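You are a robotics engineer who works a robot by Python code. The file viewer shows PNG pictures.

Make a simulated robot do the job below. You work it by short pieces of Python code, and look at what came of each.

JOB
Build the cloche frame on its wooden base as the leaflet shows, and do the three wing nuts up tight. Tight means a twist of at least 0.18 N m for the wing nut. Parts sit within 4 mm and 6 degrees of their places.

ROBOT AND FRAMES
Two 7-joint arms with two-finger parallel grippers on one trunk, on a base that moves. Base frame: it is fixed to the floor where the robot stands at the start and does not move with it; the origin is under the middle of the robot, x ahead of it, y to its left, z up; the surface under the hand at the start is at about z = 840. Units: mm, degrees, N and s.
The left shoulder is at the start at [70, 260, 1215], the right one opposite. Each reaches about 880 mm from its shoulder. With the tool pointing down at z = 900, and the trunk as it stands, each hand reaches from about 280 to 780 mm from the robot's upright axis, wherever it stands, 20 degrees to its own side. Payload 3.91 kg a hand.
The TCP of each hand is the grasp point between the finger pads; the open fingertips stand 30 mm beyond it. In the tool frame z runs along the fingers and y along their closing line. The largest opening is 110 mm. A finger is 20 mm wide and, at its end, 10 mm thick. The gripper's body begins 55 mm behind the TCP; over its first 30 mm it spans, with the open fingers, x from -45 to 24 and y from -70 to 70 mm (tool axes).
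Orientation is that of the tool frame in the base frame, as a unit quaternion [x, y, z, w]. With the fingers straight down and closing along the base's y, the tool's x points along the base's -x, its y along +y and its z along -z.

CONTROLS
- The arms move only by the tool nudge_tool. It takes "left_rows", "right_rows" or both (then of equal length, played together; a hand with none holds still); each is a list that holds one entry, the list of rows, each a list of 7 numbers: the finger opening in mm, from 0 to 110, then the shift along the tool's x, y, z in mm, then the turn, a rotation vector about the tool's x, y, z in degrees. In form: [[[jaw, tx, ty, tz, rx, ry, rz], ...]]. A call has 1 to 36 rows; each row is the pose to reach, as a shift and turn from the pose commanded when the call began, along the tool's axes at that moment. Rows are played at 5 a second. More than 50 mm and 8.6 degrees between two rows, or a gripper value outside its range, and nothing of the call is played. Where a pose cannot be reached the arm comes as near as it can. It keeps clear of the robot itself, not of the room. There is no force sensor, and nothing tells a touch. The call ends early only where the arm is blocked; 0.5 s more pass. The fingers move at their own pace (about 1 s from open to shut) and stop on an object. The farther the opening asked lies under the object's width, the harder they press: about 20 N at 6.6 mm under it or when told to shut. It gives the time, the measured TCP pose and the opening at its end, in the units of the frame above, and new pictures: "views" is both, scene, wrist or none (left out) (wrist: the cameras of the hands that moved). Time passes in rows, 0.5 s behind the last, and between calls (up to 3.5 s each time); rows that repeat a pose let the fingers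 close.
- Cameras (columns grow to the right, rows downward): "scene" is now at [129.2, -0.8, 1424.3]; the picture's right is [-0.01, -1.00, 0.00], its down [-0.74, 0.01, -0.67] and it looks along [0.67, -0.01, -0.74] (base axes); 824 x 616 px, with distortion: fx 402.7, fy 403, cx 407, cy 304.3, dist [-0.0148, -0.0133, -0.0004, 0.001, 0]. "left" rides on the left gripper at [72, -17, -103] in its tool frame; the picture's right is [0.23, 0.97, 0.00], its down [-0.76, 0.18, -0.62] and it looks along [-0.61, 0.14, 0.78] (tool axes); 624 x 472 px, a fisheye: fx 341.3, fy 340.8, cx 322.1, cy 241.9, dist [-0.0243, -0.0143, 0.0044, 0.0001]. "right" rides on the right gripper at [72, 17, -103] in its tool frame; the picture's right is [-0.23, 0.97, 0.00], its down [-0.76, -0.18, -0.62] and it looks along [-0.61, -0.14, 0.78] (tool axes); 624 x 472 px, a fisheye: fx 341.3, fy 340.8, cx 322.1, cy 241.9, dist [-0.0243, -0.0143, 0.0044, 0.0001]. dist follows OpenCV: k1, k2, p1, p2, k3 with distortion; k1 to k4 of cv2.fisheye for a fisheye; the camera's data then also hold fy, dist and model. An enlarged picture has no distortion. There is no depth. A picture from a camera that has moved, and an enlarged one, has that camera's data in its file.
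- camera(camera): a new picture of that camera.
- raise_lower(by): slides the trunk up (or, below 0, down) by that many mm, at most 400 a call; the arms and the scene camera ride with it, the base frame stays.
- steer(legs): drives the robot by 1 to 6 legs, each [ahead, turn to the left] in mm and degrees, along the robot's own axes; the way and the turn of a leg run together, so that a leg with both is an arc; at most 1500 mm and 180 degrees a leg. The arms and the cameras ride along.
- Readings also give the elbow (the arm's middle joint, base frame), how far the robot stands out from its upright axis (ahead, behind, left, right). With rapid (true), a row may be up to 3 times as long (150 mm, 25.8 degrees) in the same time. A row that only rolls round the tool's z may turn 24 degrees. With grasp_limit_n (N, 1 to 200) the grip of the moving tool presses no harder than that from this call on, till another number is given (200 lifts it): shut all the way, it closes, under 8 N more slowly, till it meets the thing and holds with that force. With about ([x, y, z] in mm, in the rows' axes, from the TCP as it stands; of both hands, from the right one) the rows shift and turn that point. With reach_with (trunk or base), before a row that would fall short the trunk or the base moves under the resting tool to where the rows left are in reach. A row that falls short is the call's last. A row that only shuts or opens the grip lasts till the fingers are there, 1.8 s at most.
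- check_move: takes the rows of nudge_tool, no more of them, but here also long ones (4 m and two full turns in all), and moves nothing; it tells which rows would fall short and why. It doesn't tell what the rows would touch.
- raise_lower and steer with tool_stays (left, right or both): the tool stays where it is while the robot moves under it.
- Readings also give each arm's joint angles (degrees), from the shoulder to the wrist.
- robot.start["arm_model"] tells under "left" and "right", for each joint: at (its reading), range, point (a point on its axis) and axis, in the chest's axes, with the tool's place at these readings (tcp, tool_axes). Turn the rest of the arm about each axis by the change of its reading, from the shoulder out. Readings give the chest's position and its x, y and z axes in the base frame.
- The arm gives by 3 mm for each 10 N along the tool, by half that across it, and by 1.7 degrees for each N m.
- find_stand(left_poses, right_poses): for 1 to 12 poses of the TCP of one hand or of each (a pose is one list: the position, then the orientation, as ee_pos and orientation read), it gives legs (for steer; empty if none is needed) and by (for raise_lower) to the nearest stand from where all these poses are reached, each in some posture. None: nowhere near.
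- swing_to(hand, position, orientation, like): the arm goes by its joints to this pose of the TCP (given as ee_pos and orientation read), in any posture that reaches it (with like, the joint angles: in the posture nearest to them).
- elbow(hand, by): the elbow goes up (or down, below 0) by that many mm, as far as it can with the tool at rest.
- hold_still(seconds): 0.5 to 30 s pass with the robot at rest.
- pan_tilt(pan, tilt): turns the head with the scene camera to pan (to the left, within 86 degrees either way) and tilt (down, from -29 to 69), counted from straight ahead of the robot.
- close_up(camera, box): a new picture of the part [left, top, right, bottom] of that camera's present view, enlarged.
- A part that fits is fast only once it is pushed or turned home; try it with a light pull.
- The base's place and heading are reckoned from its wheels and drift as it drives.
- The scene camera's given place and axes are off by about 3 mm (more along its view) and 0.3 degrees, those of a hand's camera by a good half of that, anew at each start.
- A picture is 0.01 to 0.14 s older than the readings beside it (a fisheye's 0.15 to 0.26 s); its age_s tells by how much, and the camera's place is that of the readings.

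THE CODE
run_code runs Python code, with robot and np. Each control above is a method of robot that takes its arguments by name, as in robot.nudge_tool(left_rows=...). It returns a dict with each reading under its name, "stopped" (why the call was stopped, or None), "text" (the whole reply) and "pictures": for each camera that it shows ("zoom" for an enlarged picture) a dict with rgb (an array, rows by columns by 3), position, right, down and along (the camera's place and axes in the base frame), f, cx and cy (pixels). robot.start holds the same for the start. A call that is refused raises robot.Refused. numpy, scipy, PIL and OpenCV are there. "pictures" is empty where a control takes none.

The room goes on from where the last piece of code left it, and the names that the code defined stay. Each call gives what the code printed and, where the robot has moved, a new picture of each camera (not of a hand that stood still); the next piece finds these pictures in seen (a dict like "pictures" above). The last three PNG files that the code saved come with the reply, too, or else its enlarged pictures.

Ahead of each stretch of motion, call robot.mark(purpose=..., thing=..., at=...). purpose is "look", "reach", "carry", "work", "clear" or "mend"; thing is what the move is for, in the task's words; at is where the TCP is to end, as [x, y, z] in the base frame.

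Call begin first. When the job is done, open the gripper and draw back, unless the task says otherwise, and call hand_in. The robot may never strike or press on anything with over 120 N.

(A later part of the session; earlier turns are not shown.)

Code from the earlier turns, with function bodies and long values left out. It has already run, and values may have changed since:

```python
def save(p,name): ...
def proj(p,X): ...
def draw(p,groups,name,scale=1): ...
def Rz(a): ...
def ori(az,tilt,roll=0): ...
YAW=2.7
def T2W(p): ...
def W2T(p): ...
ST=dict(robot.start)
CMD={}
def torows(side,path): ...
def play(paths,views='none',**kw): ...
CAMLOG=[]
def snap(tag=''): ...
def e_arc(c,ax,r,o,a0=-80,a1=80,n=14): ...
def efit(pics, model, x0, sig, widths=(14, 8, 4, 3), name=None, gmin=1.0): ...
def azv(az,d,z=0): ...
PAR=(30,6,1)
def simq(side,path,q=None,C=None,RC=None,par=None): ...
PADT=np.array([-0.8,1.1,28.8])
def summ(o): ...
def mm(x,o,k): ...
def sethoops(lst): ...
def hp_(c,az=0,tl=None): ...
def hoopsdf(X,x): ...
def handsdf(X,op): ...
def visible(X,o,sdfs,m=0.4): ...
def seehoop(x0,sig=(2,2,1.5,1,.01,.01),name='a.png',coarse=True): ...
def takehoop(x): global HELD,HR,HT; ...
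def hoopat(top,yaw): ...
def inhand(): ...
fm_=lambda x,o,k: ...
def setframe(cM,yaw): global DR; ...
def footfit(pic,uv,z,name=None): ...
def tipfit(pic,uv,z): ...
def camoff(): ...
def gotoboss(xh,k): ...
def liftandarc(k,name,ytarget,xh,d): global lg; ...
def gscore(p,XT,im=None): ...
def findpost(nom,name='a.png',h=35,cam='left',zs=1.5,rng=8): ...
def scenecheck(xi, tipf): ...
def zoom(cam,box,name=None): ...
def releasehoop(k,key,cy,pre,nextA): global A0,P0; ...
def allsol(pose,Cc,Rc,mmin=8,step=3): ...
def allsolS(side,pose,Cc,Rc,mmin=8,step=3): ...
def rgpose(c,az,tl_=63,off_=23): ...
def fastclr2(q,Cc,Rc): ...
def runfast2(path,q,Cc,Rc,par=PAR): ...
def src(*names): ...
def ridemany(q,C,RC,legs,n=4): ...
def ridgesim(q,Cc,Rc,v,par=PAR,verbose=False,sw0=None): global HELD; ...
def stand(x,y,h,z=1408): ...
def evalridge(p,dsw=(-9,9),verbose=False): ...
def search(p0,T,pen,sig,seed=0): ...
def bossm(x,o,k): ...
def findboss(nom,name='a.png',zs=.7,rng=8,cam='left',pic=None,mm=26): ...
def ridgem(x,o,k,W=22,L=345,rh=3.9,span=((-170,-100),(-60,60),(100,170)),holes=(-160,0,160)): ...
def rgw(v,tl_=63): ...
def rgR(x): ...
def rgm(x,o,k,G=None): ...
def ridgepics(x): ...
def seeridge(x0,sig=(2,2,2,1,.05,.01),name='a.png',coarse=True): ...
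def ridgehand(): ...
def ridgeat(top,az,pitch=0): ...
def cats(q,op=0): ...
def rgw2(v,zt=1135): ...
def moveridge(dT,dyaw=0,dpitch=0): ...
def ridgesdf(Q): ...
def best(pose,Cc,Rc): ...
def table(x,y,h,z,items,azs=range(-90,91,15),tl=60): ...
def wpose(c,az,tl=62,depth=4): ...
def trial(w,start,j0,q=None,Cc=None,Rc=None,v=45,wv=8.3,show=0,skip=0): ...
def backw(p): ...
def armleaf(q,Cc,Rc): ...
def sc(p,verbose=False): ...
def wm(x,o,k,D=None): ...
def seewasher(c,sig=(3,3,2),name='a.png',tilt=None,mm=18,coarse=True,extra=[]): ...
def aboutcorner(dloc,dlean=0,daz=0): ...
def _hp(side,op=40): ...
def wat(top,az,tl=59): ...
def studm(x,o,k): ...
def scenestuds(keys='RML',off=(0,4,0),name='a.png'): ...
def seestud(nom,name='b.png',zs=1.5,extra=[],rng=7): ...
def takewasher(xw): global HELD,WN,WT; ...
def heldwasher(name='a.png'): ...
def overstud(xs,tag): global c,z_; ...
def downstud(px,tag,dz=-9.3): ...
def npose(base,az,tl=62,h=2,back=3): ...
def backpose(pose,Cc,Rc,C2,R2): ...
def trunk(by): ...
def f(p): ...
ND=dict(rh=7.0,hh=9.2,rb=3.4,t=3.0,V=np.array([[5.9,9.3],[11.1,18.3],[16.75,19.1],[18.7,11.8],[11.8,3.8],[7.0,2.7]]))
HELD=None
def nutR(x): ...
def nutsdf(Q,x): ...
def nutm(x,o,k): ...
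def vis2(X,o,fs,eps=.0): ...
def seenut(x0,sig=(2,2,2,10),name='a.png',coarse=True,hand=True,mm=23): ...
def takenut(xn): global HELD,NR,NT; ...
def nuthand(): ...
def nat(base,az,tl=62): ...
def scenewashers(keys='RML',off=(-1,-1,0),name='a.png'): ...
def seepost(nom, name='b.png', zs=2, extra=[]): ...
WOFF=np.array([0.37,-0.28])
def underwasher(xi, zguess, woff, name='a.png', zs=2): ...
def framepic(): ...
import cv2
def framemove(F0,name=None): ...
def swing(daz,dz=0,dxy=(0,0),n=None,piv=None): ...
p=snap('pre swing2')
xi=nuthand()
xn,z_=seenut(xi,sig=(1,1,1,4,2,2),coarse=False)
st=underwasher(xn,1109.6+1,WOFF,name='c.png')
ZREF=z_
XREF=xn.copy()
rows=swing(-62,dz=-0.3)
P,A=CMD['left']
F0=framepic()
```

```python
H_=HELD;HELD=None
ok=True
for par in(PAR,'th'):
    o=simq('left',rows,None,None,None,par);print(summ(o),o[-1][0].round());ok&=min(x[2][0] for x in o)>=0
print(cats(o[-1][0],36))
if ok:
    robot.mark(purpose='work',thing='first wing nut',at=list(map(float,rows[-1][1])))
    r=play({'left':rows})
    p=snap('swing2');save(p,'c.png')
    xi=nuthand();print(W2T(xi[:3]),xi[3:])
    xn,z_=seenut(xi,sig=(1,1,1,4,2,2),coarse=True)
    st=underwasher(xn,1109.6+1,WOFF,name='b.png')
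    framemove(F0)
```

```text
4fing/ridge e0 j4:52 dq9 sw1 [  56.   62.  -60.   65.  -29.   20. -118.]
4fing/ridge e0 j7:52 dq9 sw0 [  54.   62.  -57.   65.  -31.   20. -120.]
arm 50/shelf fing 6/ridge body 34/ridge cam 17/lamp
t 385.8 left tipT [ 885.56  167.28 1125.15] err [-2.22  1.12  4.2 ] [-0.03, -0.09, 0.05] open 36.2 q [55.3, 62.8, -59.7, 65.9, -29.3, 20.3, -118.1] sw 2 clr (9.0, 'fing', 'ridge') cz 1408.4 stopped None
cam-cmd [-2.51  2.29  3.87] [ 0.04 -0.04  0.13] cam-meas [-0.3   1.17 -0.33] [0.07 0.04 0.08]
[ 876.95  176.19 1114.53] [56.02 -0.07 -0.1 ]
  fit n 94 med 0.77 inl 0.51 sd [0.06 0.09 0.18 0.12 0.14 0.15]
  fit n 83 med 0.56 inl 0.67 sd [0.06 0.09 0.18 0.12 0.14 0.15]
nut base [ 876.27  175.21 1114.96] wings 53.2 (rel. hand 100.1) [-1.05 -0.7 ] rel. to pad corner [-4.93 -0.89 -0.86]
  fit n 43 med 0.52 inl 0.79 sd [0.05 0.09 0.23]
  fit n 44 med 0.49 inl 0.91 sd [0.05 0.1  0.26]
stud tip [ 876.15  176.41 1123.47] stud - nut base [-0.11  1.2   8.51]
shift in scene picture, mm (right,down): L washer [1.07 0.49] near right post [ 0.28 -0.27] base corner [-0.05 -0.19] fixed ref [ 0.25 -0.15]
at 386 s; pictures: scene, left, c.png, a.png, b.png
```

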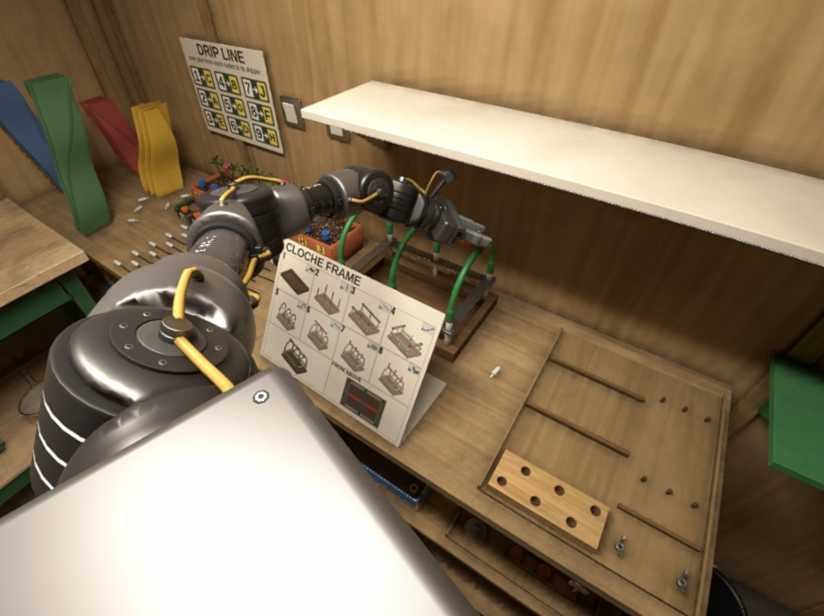

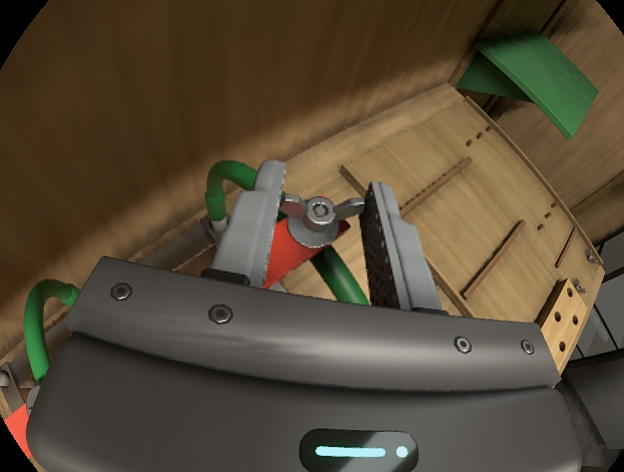

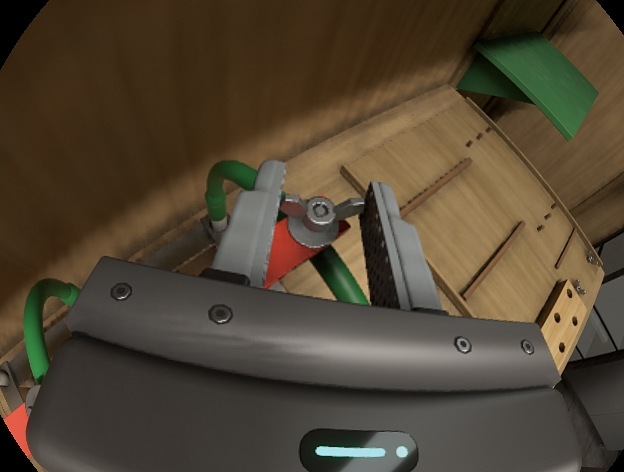

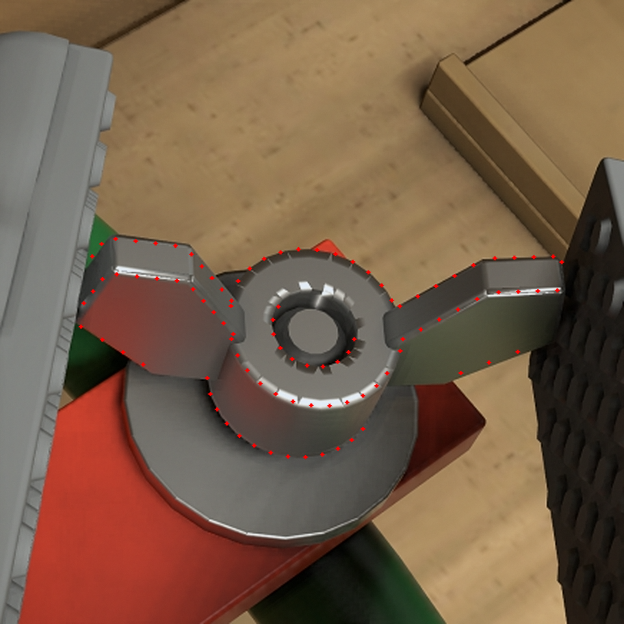

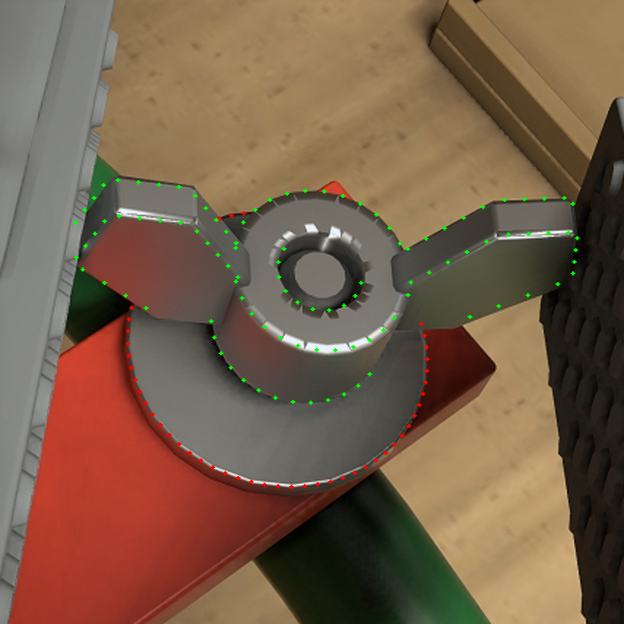

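```python
def tipdepth(z_,xn,name=None,d0=8.2):
    # stud's flat tip seen down the bore; along the nut's axis
    o=np.array(z_['position']);R=nutR(xn);n=R[:,2]
    m=lambda x,o,k:e_arc(xn[:3]+n*x[0]+R[:,0]*0+np.r_[x[1],x[2],0],n,x[3],o,-180,170,36)
    x=efit([z_],m,np.array([d0,0,0,1.97]),[3,.02,.02,.1],widths=(8,5,3),name=name);return x
for zz,xx,nm in((ZREF,XREF,'a.png'),(z_,xn,'b.png')):
    print(tipdepth(zz,xx,nm))
g=lambda p:cv2.cvtColor(p['rgb'],cv2.COLOR_RGB2GRAY)
from PIL import Image
c=[cv2.resize(p['rgb'][240:430,220:410],None,fx=4,fy=4,interpolation=cv2.INTER_CUBIC) for p in(ZREF,z_)]
Image.fromarray(np.hstack(c)).save('c.png')
print(ZREF['f'],z_['f'],ZREF['cx'],z_['cx'],ZREF['cy'],z_['cy'])
```

```text
fit n 36 med 0.24 inl 1.00 sd [0.04 0.02 0.01 0.01]
[ 8.24  0.   -0.04  1.95]
  fit n 36 med 0.22 inl 1.00 sd [0.05 0.01 0.02 0.01]
[ 8.52 -0.02 -0.01  1.93]
1923.8 1923.8 321.2 321.2 510.8 508.2
at 386 s; pictures: a.png, b.png, c.png
```

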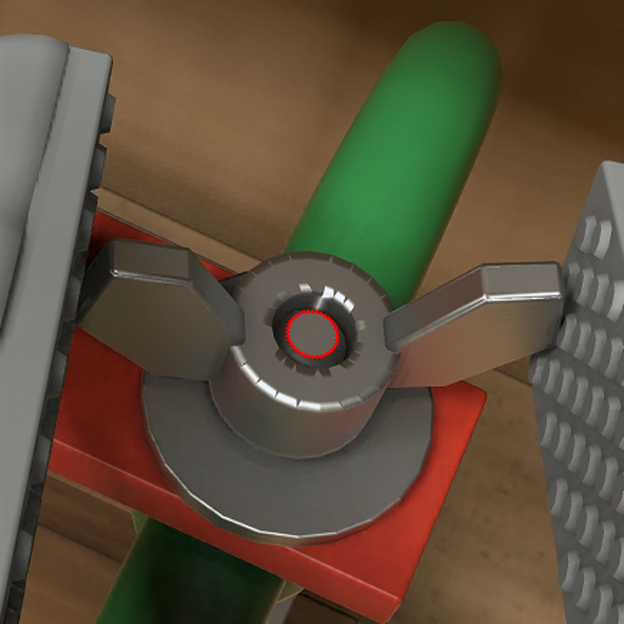

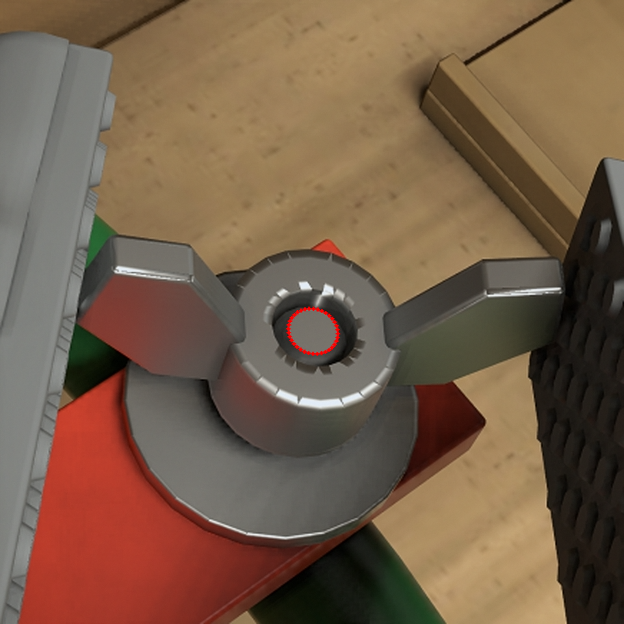

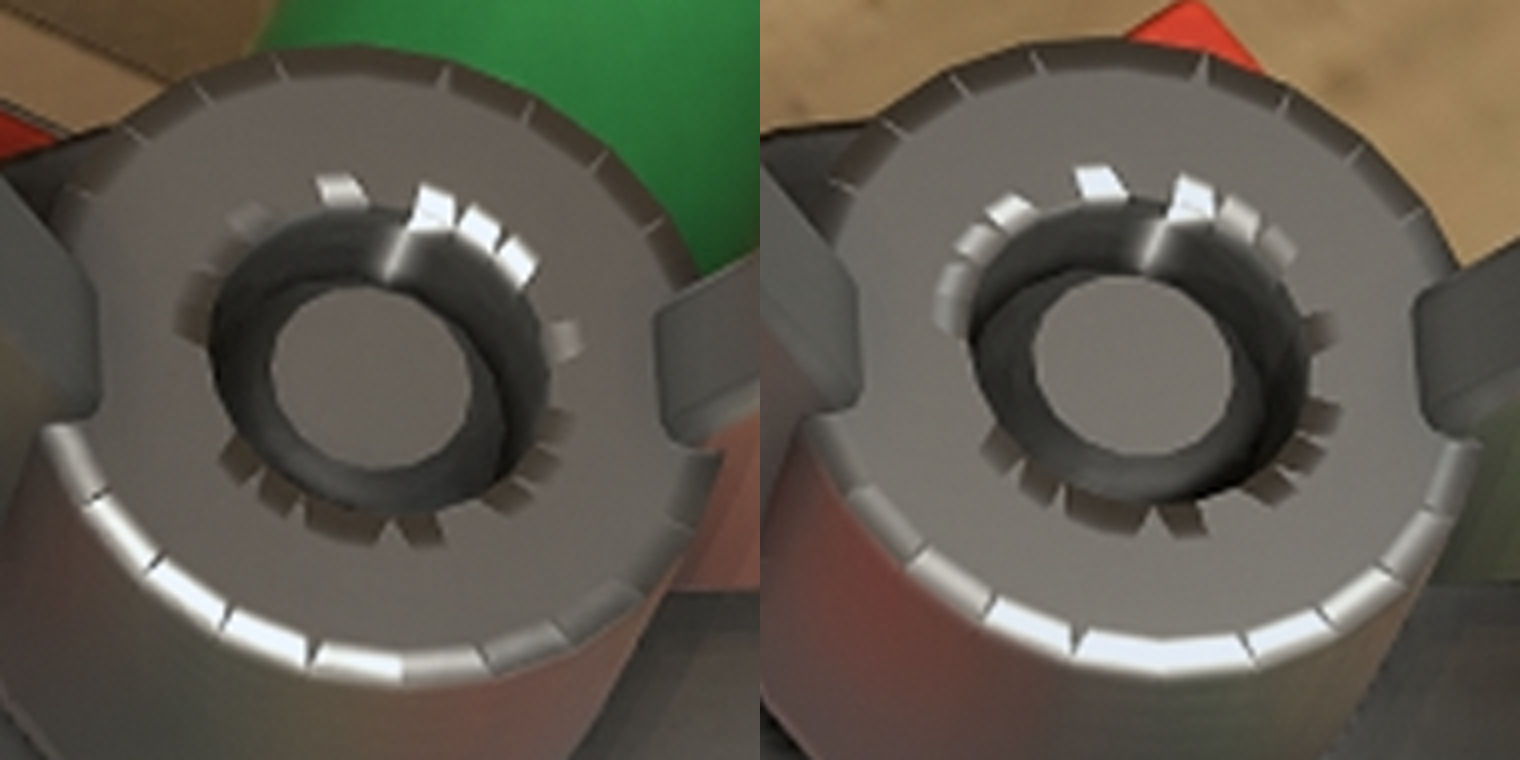

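```python
def wingpts():
    V=ND['V'];P2=[]
    for a,b in zip(V[:-1],V[1:]):
        for t in np.linspace(0,1,6)[:-1]:P2.append(a+(b-a)*t)
    P2+= [[12,13],[14,15],[15,12],[10,11],[13,17],[16,16]]
    return np.array([[s*r,t,z] for r,z in P2 for s in(-1,1) for t in(-1.5,1.5)]+[[7*np.cos(a),7*np.sin(a),9.2] for a in np.linspace(0,2*np.pi,17)])
WP=wingpts()
def fingsdf(Q,c,A,side=-1):
    # c: middle of the finger's lowest edge; side -1: the finger on the tool's -y
    L=(Q-c)@A;L[:,1]*=side;th=5+np.clip(-L[:,2]-3,0,22)*7/22
    return np.max([-L[:,0],L[:,0]-20,-5-L[:,1],L[:,1]-th,L[:,2]],0)
def simstir(cs,As,yaw0,base,pitch=1.,side=-1,sub=8):
    yaw=yaw0;worst=0;hist=[];dep=[]
    for i in range(len(cs)-1):
        for t in np.linspace(0,1,sub+1)[1:]:
            c=cs[i]*(1-t)+cs[i+1]*t;A=As[i] if t<.5 else As[i+1]
            f=lambda y:fingsdf(base+[0,0,(y-yaw0)/360*pitch]+WP@Rz(y).T,c,A,side).min()
            d=f(yaw)
            if d<0:
                for k in sorted(range(-16,17),key=lambda k:abs(k+.1)):
                    if f(yaw+k)>=0:yaw+=k;break
                else:worst=min(worst,d)
        hist.append(yaw)
    return np.array(hist),worst
def stirpts(base,az,phi,R=15.5,h=12.5,back=4.4,pitch=1.,dip=0):
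    # places of the finger's lowest edge; phi: place of the finger round the nut, from the hand's heading
    phi=np.array(phi,float);R=R*np.ones(len(phi));az=az*np.ones(len(phi));h=h*np.ones(len(phi))
    return [base+azv(a+p,r)+azv(a,back)+[0,0,hh+(p-phi[0])/360*pitch-dip*np.cos(np.radians(p))] for p,r,a,hh in zip(phi,R,az,h)]
A0=ori(0,62,180);base=np.zeros(3);phi=np.arange(0,-721,-30.)
import itertools
for R,h,back,dip in((15.5,12.5,4.4,0),(14.5,12,3.5,0),(14.5,11.5,3.5,1),(13.5,11.5,3.5,0),(15.5,11,3.5,1),(16.5,11,4,1)):
    bad=0;lost=0;n=0;fin=[]
    for e in [np.array(e)*[2.5,2.5,2] for e in itertools.product((-1,1),repeat=3)]+[np.zeros(3)]:
        cs=[c+e for c in stirpts(base,0,phi,R*.95,h,back,1,dip)]
        hs,w=simstir(cs,[A0]*len(cs),-80,base,sub=6);n+=1;bad+=w<0;lost+=hs[-1]>-700;fin.append(hs[-1])
    print(R,h,back,dip,'jam',bad,'lost',lost,np.round(fin))
```

```text
15.5 12.5 4.4 0 jam 3 lost 3 [-596 -765 -386 -741 -770 -755 -741 -558 -755]
14.5 12 3.5 0 jam 2 lost 2 [-605 -770 -389 -743 -772 -761 -743 -739 -758]
14.5 11.5 3.5 1 jam 4 lost 4 [-401 -775 -389 -743 -776 -767 -386 -561 -758]
13.5 11.5 3.5 0 jam 4 lost 4 [-425 -770 -389 -563 -776 -765 -386 -741 -758]
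15.5 11 3.5 1 jam 5 lost 5 [-399 -775 -389 -743 -596 -767 -386 -741 -578]
16.5 11 4 1 jam 3 lost 3 [-425 -770 -389 -743 -776 -765 -386 -741 -758]
at 386 s; pictures: none, as the robot has not moved
```

```python
def simstir(cs,As,yaw0,base,pitch=1.,side=-1,sub=8,v=0):
    yaw=yaw0;worst=0;hist=[]
    for i in range(len(cs)-1):
        for t in np.linspace(0,1,sub+1)[1:]:
            c=cs[i]*(1-t)+cs[i+1]*t;A=As[i] if t<.5 else As[i+1]
            F=lambda y:fingsdf(base+[0,0,(y-yaw0)/360*pitch]+WP@Rz(y).T,c,A,side)
            d=F(yaw)
            if d.min()<0:
                for k in sorted(range(-24,25),key=lambda k:abs(k+.1)):
                    if F(yaw+k).min()>=0:yaw+=k;break
                else:
                    worst=min(worst,d.min())
                    if v:print('  step',i,round(t,2),'yaw',yaw,'c',c.round(1),'pts',(WP@Rz(yaw).T)[d<0][:3].round(1).tolist(),d.min().round(2));v-=1
        hist.append(yaw)
    return np.array(hist),worst
R,h,back,dip=15.5,12.5,4.4,0
for e in [np.array(e)*[2.5,2.5,2] for e in itertools.product((-1,1),repeat=3)]:
    cs=[c+e for c in stirpts(base,0,phi,R*.95,h,back,1,dip)];print(e)
    hs,w=simstir(cs,[A0]*len(cs),-80,base,sub=12,v=2);print(hs[-1],w)
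```

```text
[-2.5 -2.5 -2. ]
-776 0
[-2.5 -2.5  2. ]
-765 0
[-2.5  2.5 -2. ]
-746 0
[-2.5  2.5  2. ]
-741 0
[ 2.5 -2.5 -2. ]
-770 0
[ 2.5 -2.5  2. ]
-755 0
[ 2.5  2.5 -2. ]
-741 0
[2.5 2.5 2. ]
-736 0
at 386 s; pictures: none, as the robot has not moved
```

```python
OPS=64
def fpose(c,az,tl=62,op=OPS,side=-1):
    # pose that puts the middle of one finger's lowest edge at c (table frame)
    A=ori(az+YAW,tl,180);return T2W(np.array(c,float))-A@(PADT+[-10,side*(op/2+5),0]),A
def fedge(P,A,op=OPS,side=-1):return W2T(P+A@(PADT+[-10,side*(op/2+5),0]))
def azof(A):return np.degrees(np.arctan2(A[1,2],A[0,2]))-YAW
P,A=CMD['left'];az0=azof(A);print(az0)
NB=np.array([876.5,175.7,1113.6]);OFF=np.array([-1.5,2,1.5]);NBc=NB-OFF
print('finger now',(fedge(P,A)-NBc)@Rz(az0))
for R,h,back,dip in((16.5,11.5,3.5,0),(17.5,11,4,1)):
    fin=[]
    for e in [np.array(e)*[3,3,2] for e in itertools.product((-1,1),repeat=3)]+[np.zeros(3)]:
        cs=[c+e for c in stirpts(base,0,phi[:16],R*.94,h,back,1,dip)]
        hs,w=simstir(cs,[A0]*len(cs),-80,base,sub=12);fin.append((int(hs[-1]),round(w,1),int(np.diff(hs).min())))
    print(R,h,fin)
# clearance of the spin at several headings
q0=np.array(ST['left_joint angles'])
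for az1 in(-47,-20,0,20,45):
    ph=np.arange(45,-721,-30.);azs=np.linspace(az0,az1,len(ph))
    pth=[(OPS,*fpose(c,a)) for c,a in zip(stirpts(NB,azs,ph,16.5,11.5,3.5),azs)]
    for par in(PAR,'th'):
        o=simq('left',pth,None,None,None,par);print(az1,summ(o),o[-1][0].round(),cats(o[-1][0],OPS))
```

```text
-46.99999999999999
finger now [ 6.03 37.87 -0.16]
16.5 11.5 [(-519, 0, -51), (-498, 0, -46), (-541, 0, -63), (-509, 0, -51), (-509, 0, -56), (-472, 0, -46), (-522, 0, -51), (-473, 0, -54), (-510, 0, -45)]
17.5 11 [(-518, 0, -58), (-497, 0, -46), (-540, 0, -79), (-512, 0, -54), (-509, 0, -53), (-474, 0, -53), (-528, 0, -54), (-475, 0, -52), (-511, 0, -49)]
-47 4cam/lamp e0 j5:55 dq2 sw0 [  53.   64.  -58.   75.  -28.   14. -115.] arm 53/shelf fing 8/hoopR body 48/ridge cam 6/lamp
-47 4cam/lamp e0 j5:55 dq2 sw1 [  55.   64.  -62.   75.  -26.   14. -113.] arm 52/shelf fing 8/hoopR body 48/ridge cam 6/lamp
-20 4cam/lamp e0 j4:49 dq3 sw-5 [ 48.  62. -55.  89. -20. -23. -99.] arm 68/shelf fing 7/hoopR body 54/hoopR cam 6/lamp
-20 4cam/lamp e0 j4:49 dq3 sw-1 [ 52.  63. -62.  89. -17. -23. -97.] arm 68/shelf fing 7/hoopR body 54/hoopR cam 6/lamp
0 4cam/lamp e0 j4:45 dq4 sw-10 [ 49.  56. -54.  91. -18. -49. -92.] arm 67/shelf fing 7/hoopR body 53/hoopR cam 6/lamp
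0 4cam/lamp e0 j4:45 dq4 sw-5 [ 54.  57. -63.  91. -18. -48. -87.] arm 67/shelf fing 7/hoopR body 53/hoopR cam 6/lamp
20 4cam/lamp e0 j6:45 dq5 sw-16 [ 52.  48. -55.  85. -17. -70. -86.] arm 53/lamp fing 7/hoopR body 59/hoopR cam 6/lamp
20 4cam/lamp e0 j4:46 dq5 sw-9 [ 57.  49. -62.  85. -24. -69. -76.] arm 55/lamp fing 7/hoopR body 59/hoopR cam 6/lamp
45 4cam/lamp e0 j6:26 dq6 sw-20 [ 58.  36. -57.  70. -12. -88. -81.] arm 24/lamp fing 7/hoopR body 64/ridge cam 6/lamp
45 4cam/lamp e0 j6:27 dq6 sw-17 [ 60.  36. -57.  68. -25. -88. -69.] arm 28/lamp fing 7/hoopR body 64/ridge cam 6/lamp
at 386 s; pictures: none, as the robot has not moved
```

```python
P,A=CMD['left'];P1=P+[0,0,2.2]
c0=stirpts(NBc,az0,[50],28,11.5,3.5)[0];Pe,Ae=fpose(c0,az0)
rows=[(0,P1,A),(OPS,P1,A)]+[(OPS,P1+(Pe-P1)*t+[0,0,3*np.sin(np.pi*t)*.5],A) for t in(.4,.8,.96,1)]
for j,P_,A_ in rows:print((fedge(P_,A_)-NBc)@Rz(az0))
robot.mark(purpose='work',thing='first wing nut',at=list(map(float,Pe)))
r=play({'left':rows});HELD=None
p=snap('spin start');save(p,'c.png')
x0=np.r_[T2W(NB),53.2+YAW,0,0]
xn,z_=seenut(x0,sig=(2,2,2,10,1,1),coarse=True)
print(tipdepth(z_,xn,'b.png',8.5))
P,A=CAMLOG[-1][1:3];print('finger edge rel. nut',(fedge(P,A,ST['left_opening'])-W2T(xn[:3]))@Rz(az0),'planned',(c0-NBc)@Rz(az0))
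```

```text
[ 6.03 37.87  2.04]
[ 6.03 37.87  2.04]
[12.22 31.3   7.25]
[18.4  24.73 10.49]
[20.88 22.11 11.31]
[21.5  21.45 11.5 ]
t 388.1 left tipT [ 885.2   145.98 1134.91] err [-1.05  2.42  2.24] [-0.23, -0.07, -0.09] open 64.2 q [55.8, 62.4, -59.1, 69.5, -29.6, 16.8, -116.4] sw -0 clr (3.5, 'cam', 'lamp') cz 1408.4 stopped None
cam-cmd [-1.27  2.49  2.83] [-0.16 -0.1  -0.05] cam-meas [-0.22  0.06  0.59] [ 0.07 -0.03  0.04]
  fit n 98 med 0.84 inl 0.47 sd [0.05 0.06 0.19 0.13 0.2  0.14]
  fit n 87 med 0.59 inl 0.66 sd [0.06 0.06 0.2  0.15 0.22 0.16]
nut base [ 877.08  177.16 1115.7 ] wings 53.7 (rel. hand 100.8) [-0.82 -0.86] rel. to pad corner [-22.07  16.47 -10.79]
  fit n 36 med 0.29 inl 1.00 sd [0.07 0.02 0.02 0.01]
[ 8.44 -0.04 -0.04  1.93]
finger edge rel. nut [22.08 20.59 10.76] planned [21.5  21.45 11.5 ]
at 388 s; pictures: scene, left, c.png, a.png, b.png
```

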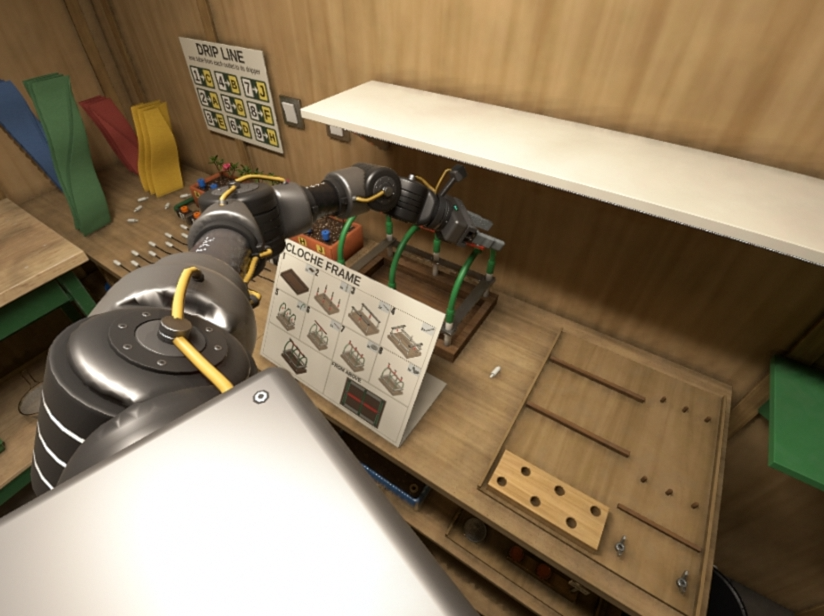

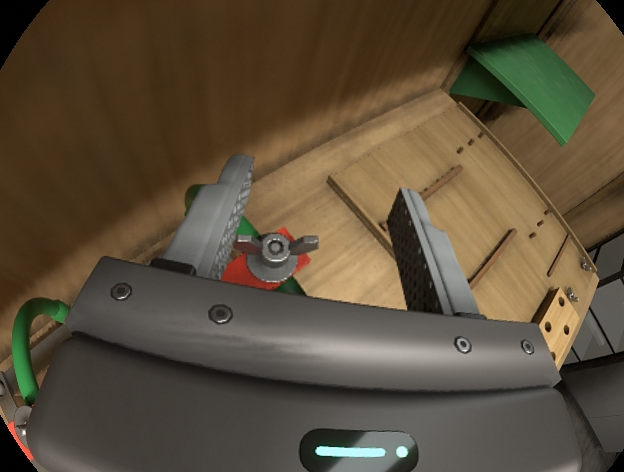

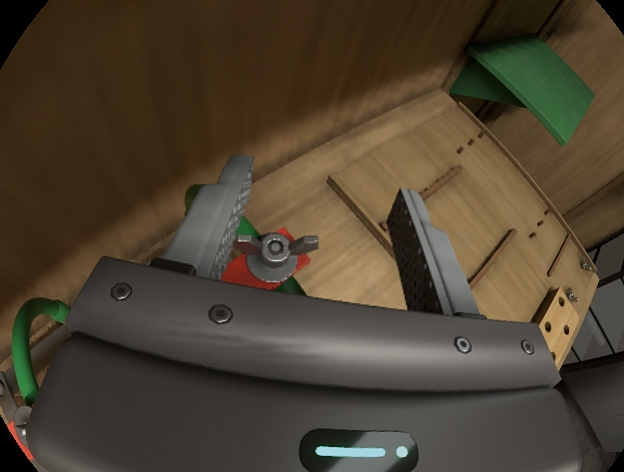

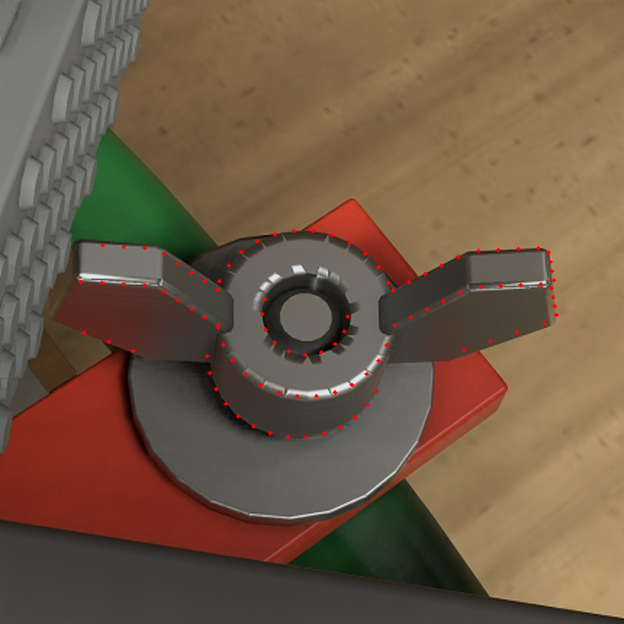

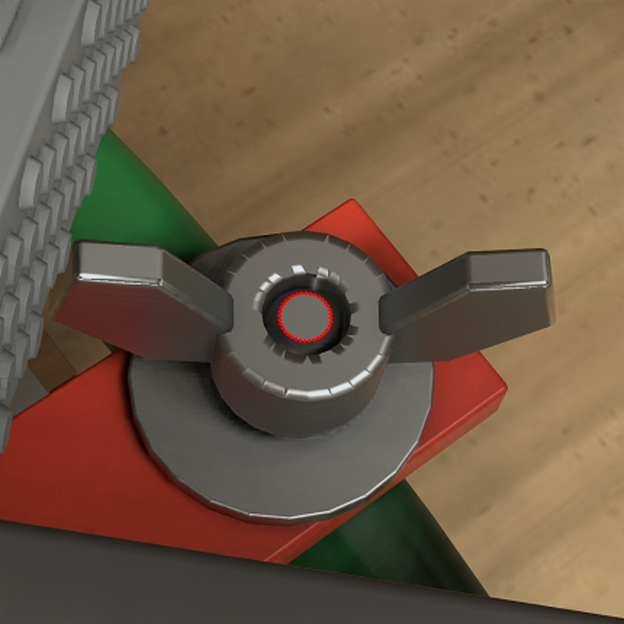

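```python
err=(fedge(P,A,ST['left_opening'])-W2T(xn[:3]))-(c0-NBc);NBc=NBc-err*.8;print(NBc)
F0=framepic();X1=xn.copy()
ph=np.r_[20,-10,np.arange(-40,-311,-30.),-332,-343,-346];Rs=np.r_[22.5,18.5,16.5*np.ones(len(ph)-5),16.2,15.7,15.5];azs=az0+(ph-50)/(-346-50)*22
cs=stirpts(NBc,azs,ph,Rs,11.5,3.5);rows=[(OPS,*fpose(c,a)) for c,a in zip(cs,azs)]
hs,w=simstir([c0-err*.8]+cs,[ori(a,62,180) for a in np.r_[az0,azs]],53.7,NBc,sub=12);print(hs.round(),w)
for par in(PAR,'th'):
    o=simq('left',rows,None,None,None,par);print(summ(o),o[-1][0].round())
robot.mark(purpose='work',thing='first wing nut',at=list(map(float,rows[-1][1])))
r=play({'left':rows})
p=snap('spin1');save(p,'c.png')
framemove(F0)
x0=X1.copy();x0[3]=hs[-1]+YAW;x0[2]-=.8
xn,z_=seenut(x0,sig=(2,2,2,10,1,1),coarse=True);save(z_,'b.png')
```

```text
[ 878.18  174.51 1112.69]
[  54.   54.   49.   21.  -15.  -25.  -44.  -81. -109. -136. -166. -186. -203. -216. -221.] 0
4fing/hoopR e0 j4:54 dq4 sw-4 [  49.   63.  -55.   87.  -20.  -17. -101.]
4fing/hoopR e0 j4:54 dq4 sw-1 [  51.   64.  -60.   87.  -19.  -16. -100.]
t 391.4 left tipT [ 884.87  138.32 1137.63] err [-2.25  3.28  5.27] [-0.04, -0.48, 0.27] open 64.0 q [48.2, 63.6, -54.9, 88.1, -20.2, -16.9, -101.0] sw -4 clr (0.6, 'cam', 'lamp') cz 1408.7 stopped None
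cam-cmd [-2.4   3.13  5.59] [-0.08 -0.47  0.14] cam-meas [-0.15 -0.15  0.32] [-0.03  0.01 -0.13]
shift in scene picture, mm (right,down): L washer [-11.18  18.75] near right post [ 0.74 -0.48] base corner [ 0.97 -0.49] fixed ref [ 0.15 -0.08]
  fit n 6 med 0.53 inl 0.67 sd [ 0.66  0.19  1.57 10.    0.79  0.87]
  fit n 4 med 0.60 inl 0.50 sd [ 0.73  0.23  1.86 10.    0.97  0.99]
nut base [ 878.53  180.26 1115.77] wings -213.8 (rel. hand -189.0) [-1.83 -0.01] rel. to pad corner [-17.21  36.76 -13.16]
at 391 s; pictures: scene, left, c.png, a.png, b.png
```

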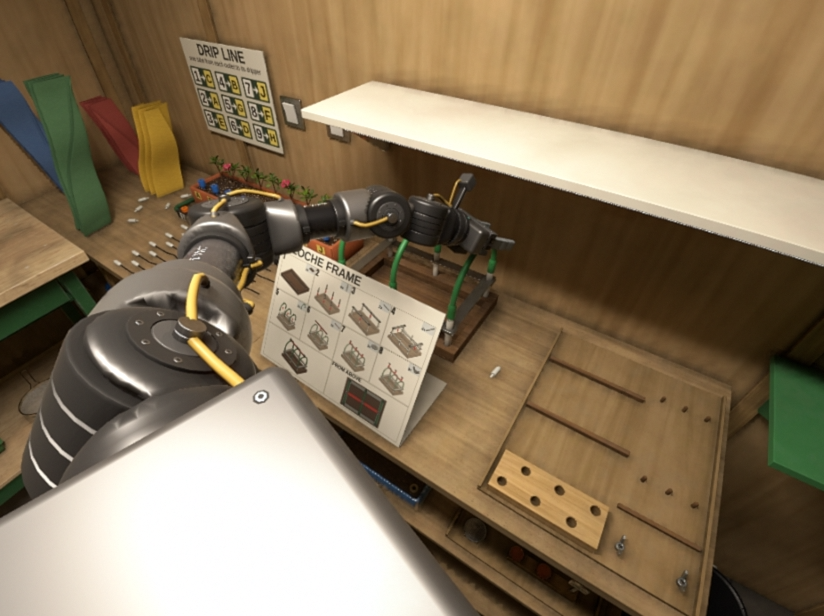

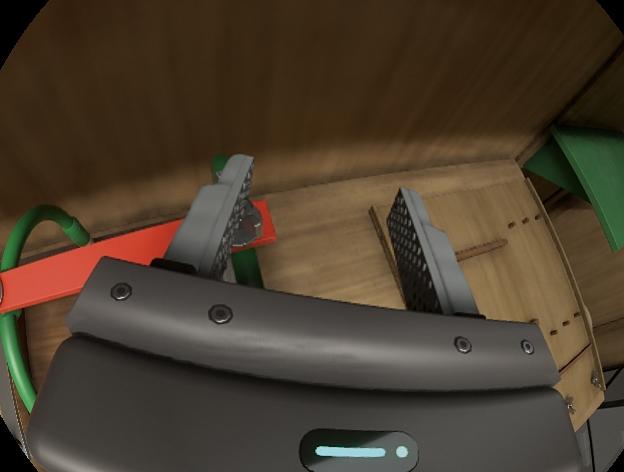

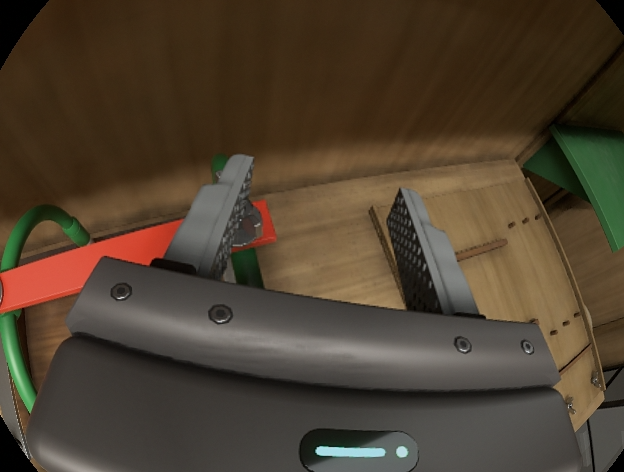

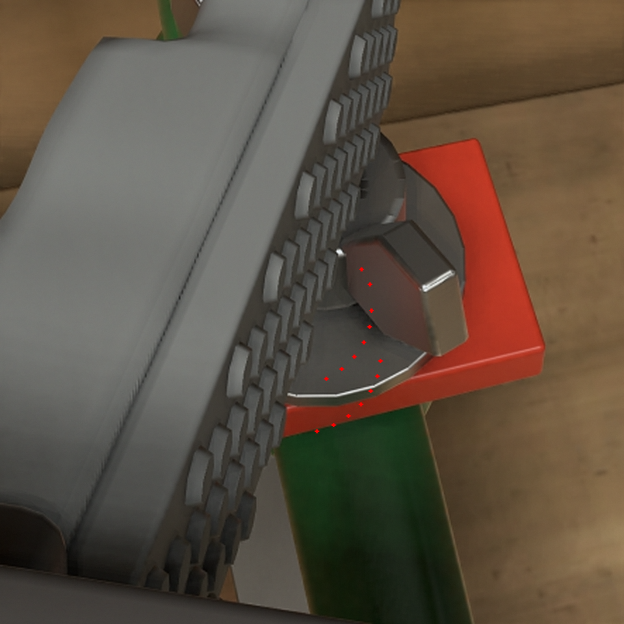

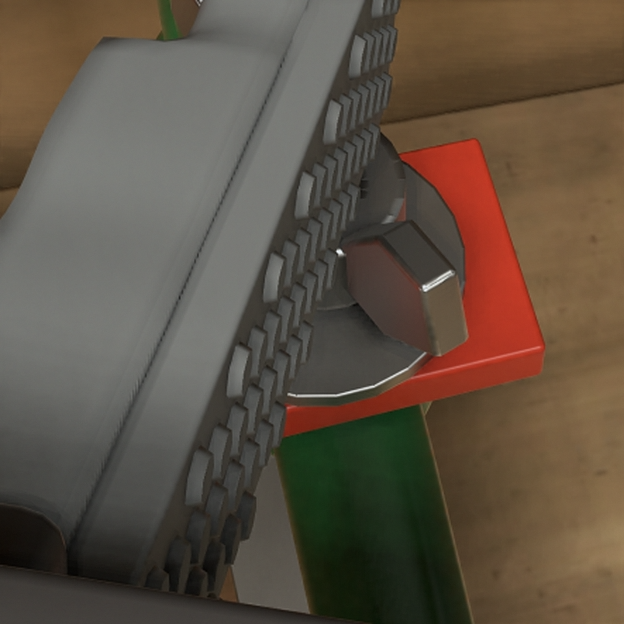

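```python
p=CAMLOG[-1][-1];z_=zoom('left',[185,140,305,260]);save(z_,'b.png');o=np.array(p['position'])
x0=X1.copy();x0[:3]+=Rz(-25)@[3.5,0,0];x0[3]=-25+20+YAW;x0[4:]=0
st=underwasher(x0,1111.5,WOFF,name='a.png')
S=robot.camera(camera='scene')['pictures']['scene'];zs=zoom('scene',[440,195,540,270]);save(zs,'c.png')
```

```text
fit n 22 med 0.86 inl 0.45 sd [0.5  0.17 1.15]
  fit n 21 med 0.53 inl 0.62 sd [0.49 0.17 1.12]
stud tip [ 884.03  177.09 1121.1 ] stud - nut base [3.86 1.56 5.4 ]
at 391 s; pictures: b.png, a.png, c.png
```

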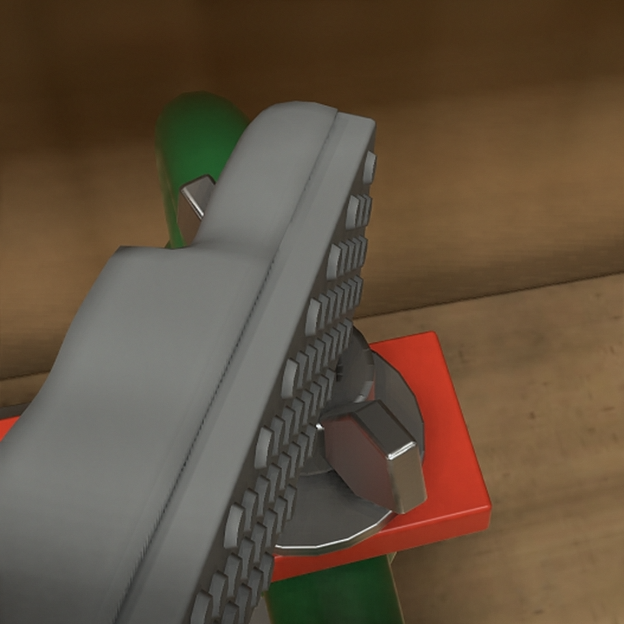

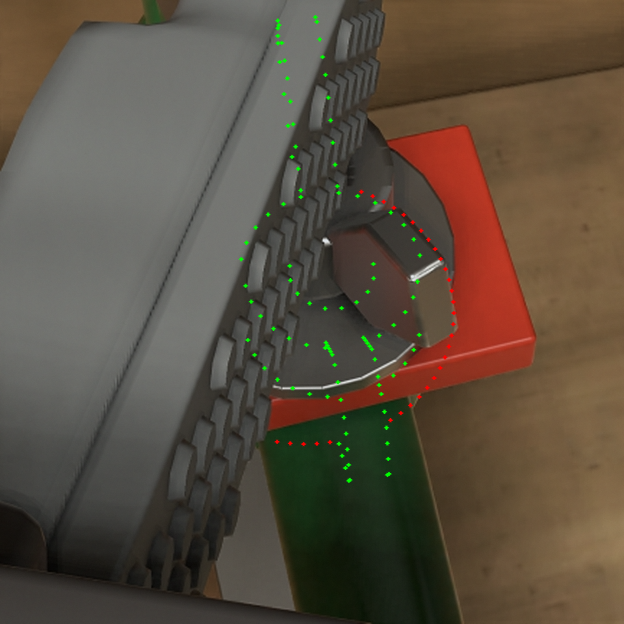

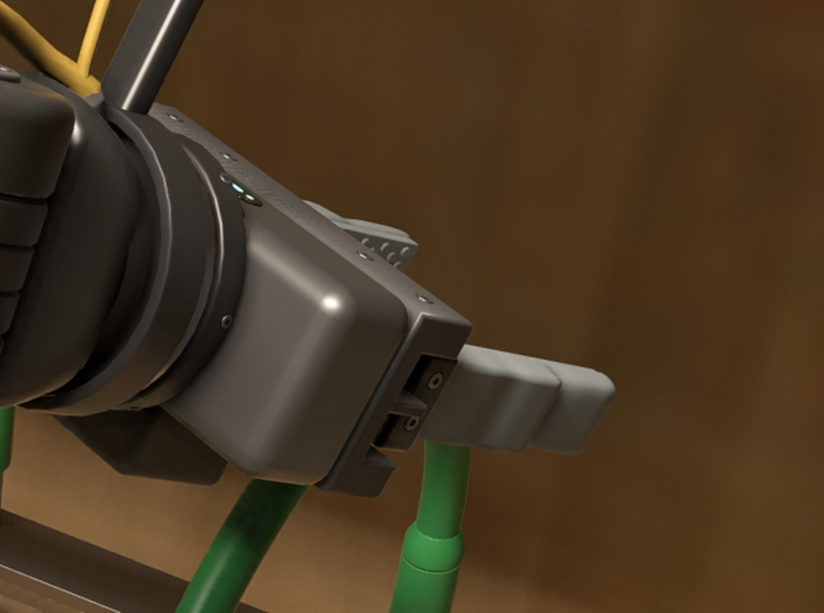

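```python
from scipy.optimize import least_squares
pts=[((402,451),(-16.75,0,19.1)),((368,405),(-11.1,0,18.3)),((196,180),(16.75,0,19.1)),((413,507),(-18.7,0,11.8))]
f=lambda x:np.r_[np.concatenate([proj(z_,x[:3]+nutR(x)@np.array(l))-u for u,l in pts]),(x[2]-1114.5)*3,x[4:]*2]
s=least_squares(f,x0);xm=s.x;print(W2T(xm[:3]),xm[3]-YAW,xm[4:],s.fun.round(1))
X=nutm(xm,o,0)[0];draw(z_,[X,xm[:3]+np.array([[12.25*np.cos(a),12.25*np.sin(a),-2.7] for a in np.linspace(0,6.28,40)])],'a.png')
P,A=CAMLOG[-1][1:3];ce=fedge(P,A,64);print('finger edge rel nut',(ce-W2T(xm[:3]))@Rz(-25),'rel wings',xm[3]-YAW+25)
print('pen',fingsdf(W2T(xm[:3])+WP@Rz(xm[3]-YAW).T,ce,ori(-25,62,180)).min())
framemove(F0,'c.png')
z2=zoom('left',[0,170,200,370]);save(z2,'b.png')
```

```text
[ 889.51  175.53 1114.97] 19.7929996714618 [0.27 0.69] [ 1.   0.8 -1.3  3.4  0.8  0.3 -0.5 -4.4  1.4  0.5  1.4]
finger edge rel nut [ 5.3  -0.05 14.03] rel wings 44.7929996714618
pen 1.4002366540262723
shift in scene picture, mm (right,down): L washer [-10.65  18.15] near right post [ 0.74 -0.48] base corner [ 0.97 -0.49] fixed ref [ 0.15 -0.09]
at 391 s; pictures: f3.png, c.png, b.png
```

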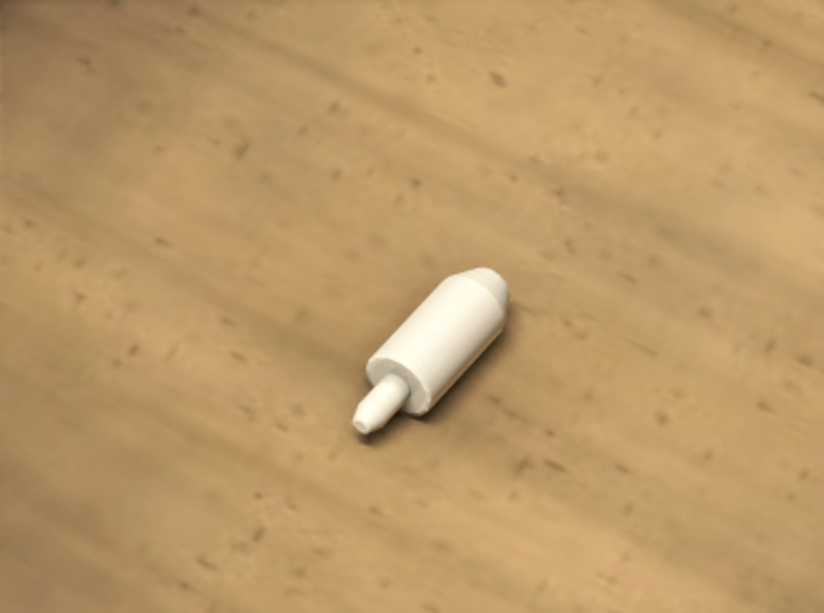

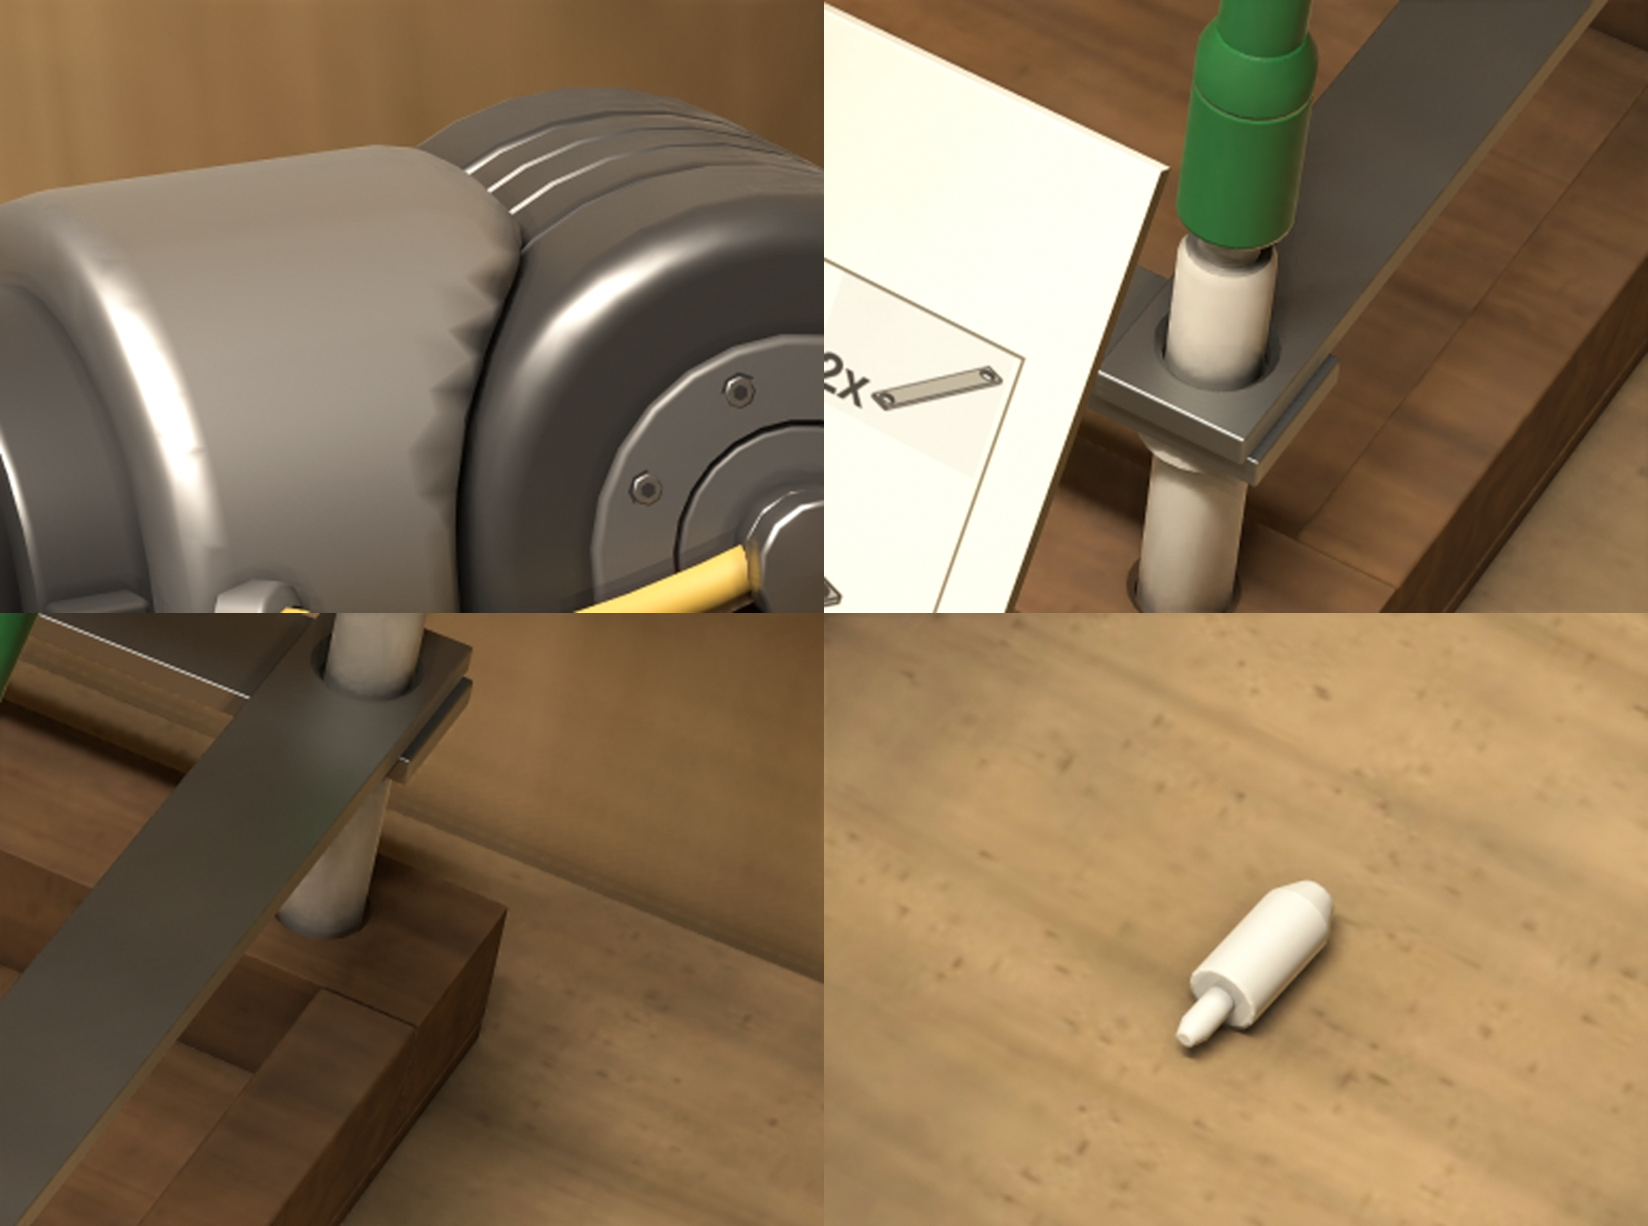

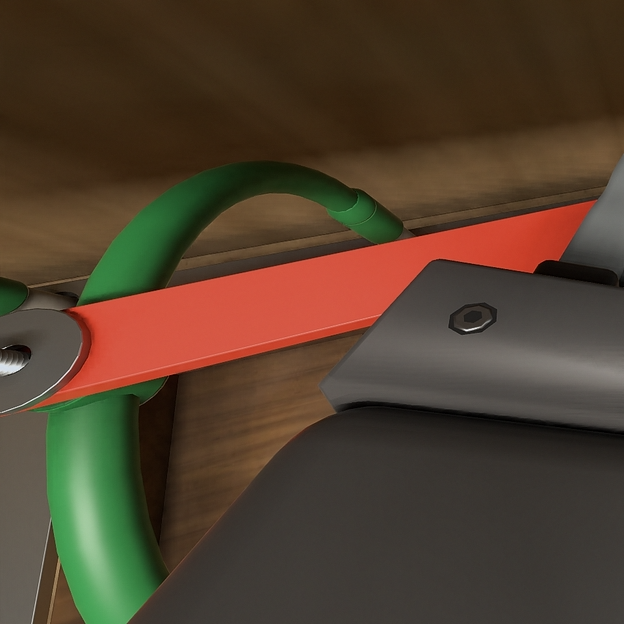

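```python
zs=zoom('scene',[380,225,520,365]);save(zs,'a.png')
zs2=zoom('scene',[430,300,470,345]);save(zs2,'b.png')
zs3=zoom('scene',[470,250,510,295]);save(zs3,'c.png')
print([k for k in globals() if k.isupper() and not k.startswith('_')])
```

```text
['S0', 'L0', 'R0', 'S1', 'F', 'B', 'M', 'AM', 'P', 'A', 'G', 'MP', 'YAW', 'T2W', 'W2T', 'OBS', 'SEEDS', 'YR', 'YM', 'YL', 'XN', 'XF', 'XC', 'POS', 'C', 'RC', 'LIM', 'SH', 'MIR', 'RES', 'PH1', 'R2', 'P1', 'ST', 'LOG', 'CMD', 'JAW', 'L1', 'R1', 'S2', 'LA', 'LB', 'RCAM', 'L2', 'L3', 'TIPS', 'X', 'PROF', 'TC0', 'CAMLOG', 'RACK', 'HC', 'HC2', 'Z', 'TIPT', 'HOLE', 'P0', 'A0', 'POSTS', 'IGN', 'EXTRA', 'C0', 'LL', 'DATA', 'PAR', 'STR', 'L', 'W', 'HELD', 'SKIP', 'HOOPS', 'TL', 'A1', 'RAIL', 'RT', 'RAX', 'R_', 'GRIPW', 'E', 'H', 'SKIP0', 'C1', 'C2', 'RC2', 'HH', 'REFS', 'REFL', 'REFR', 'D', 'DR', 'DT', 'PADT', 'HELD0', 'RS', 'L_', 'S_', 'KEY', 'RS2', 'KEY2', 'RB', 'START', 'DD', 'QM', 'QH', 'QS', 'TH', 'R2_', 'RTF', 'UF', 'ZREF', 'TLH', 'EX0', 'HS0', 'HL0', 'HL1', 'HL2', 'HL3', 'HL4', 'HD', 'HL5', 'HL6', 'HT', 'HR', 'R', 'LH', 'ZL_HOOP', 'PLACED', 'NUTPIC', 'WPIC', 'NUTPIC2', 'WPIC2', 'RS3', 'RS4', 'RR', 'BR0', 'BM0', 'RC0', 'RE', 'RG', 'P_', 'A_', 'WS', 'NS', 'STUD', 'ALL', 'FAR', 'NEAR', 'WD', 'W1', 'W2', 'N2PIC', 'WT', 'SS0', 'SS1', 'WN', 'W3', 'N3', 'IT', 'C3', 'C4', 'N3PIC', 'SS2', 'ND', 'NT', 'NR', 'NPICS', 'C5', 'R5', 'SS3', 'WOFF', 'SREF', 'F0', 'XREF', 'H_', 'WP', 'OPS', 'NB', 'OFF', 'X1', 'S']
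at 391 s; pictures: a.png, b.png, c.png
```

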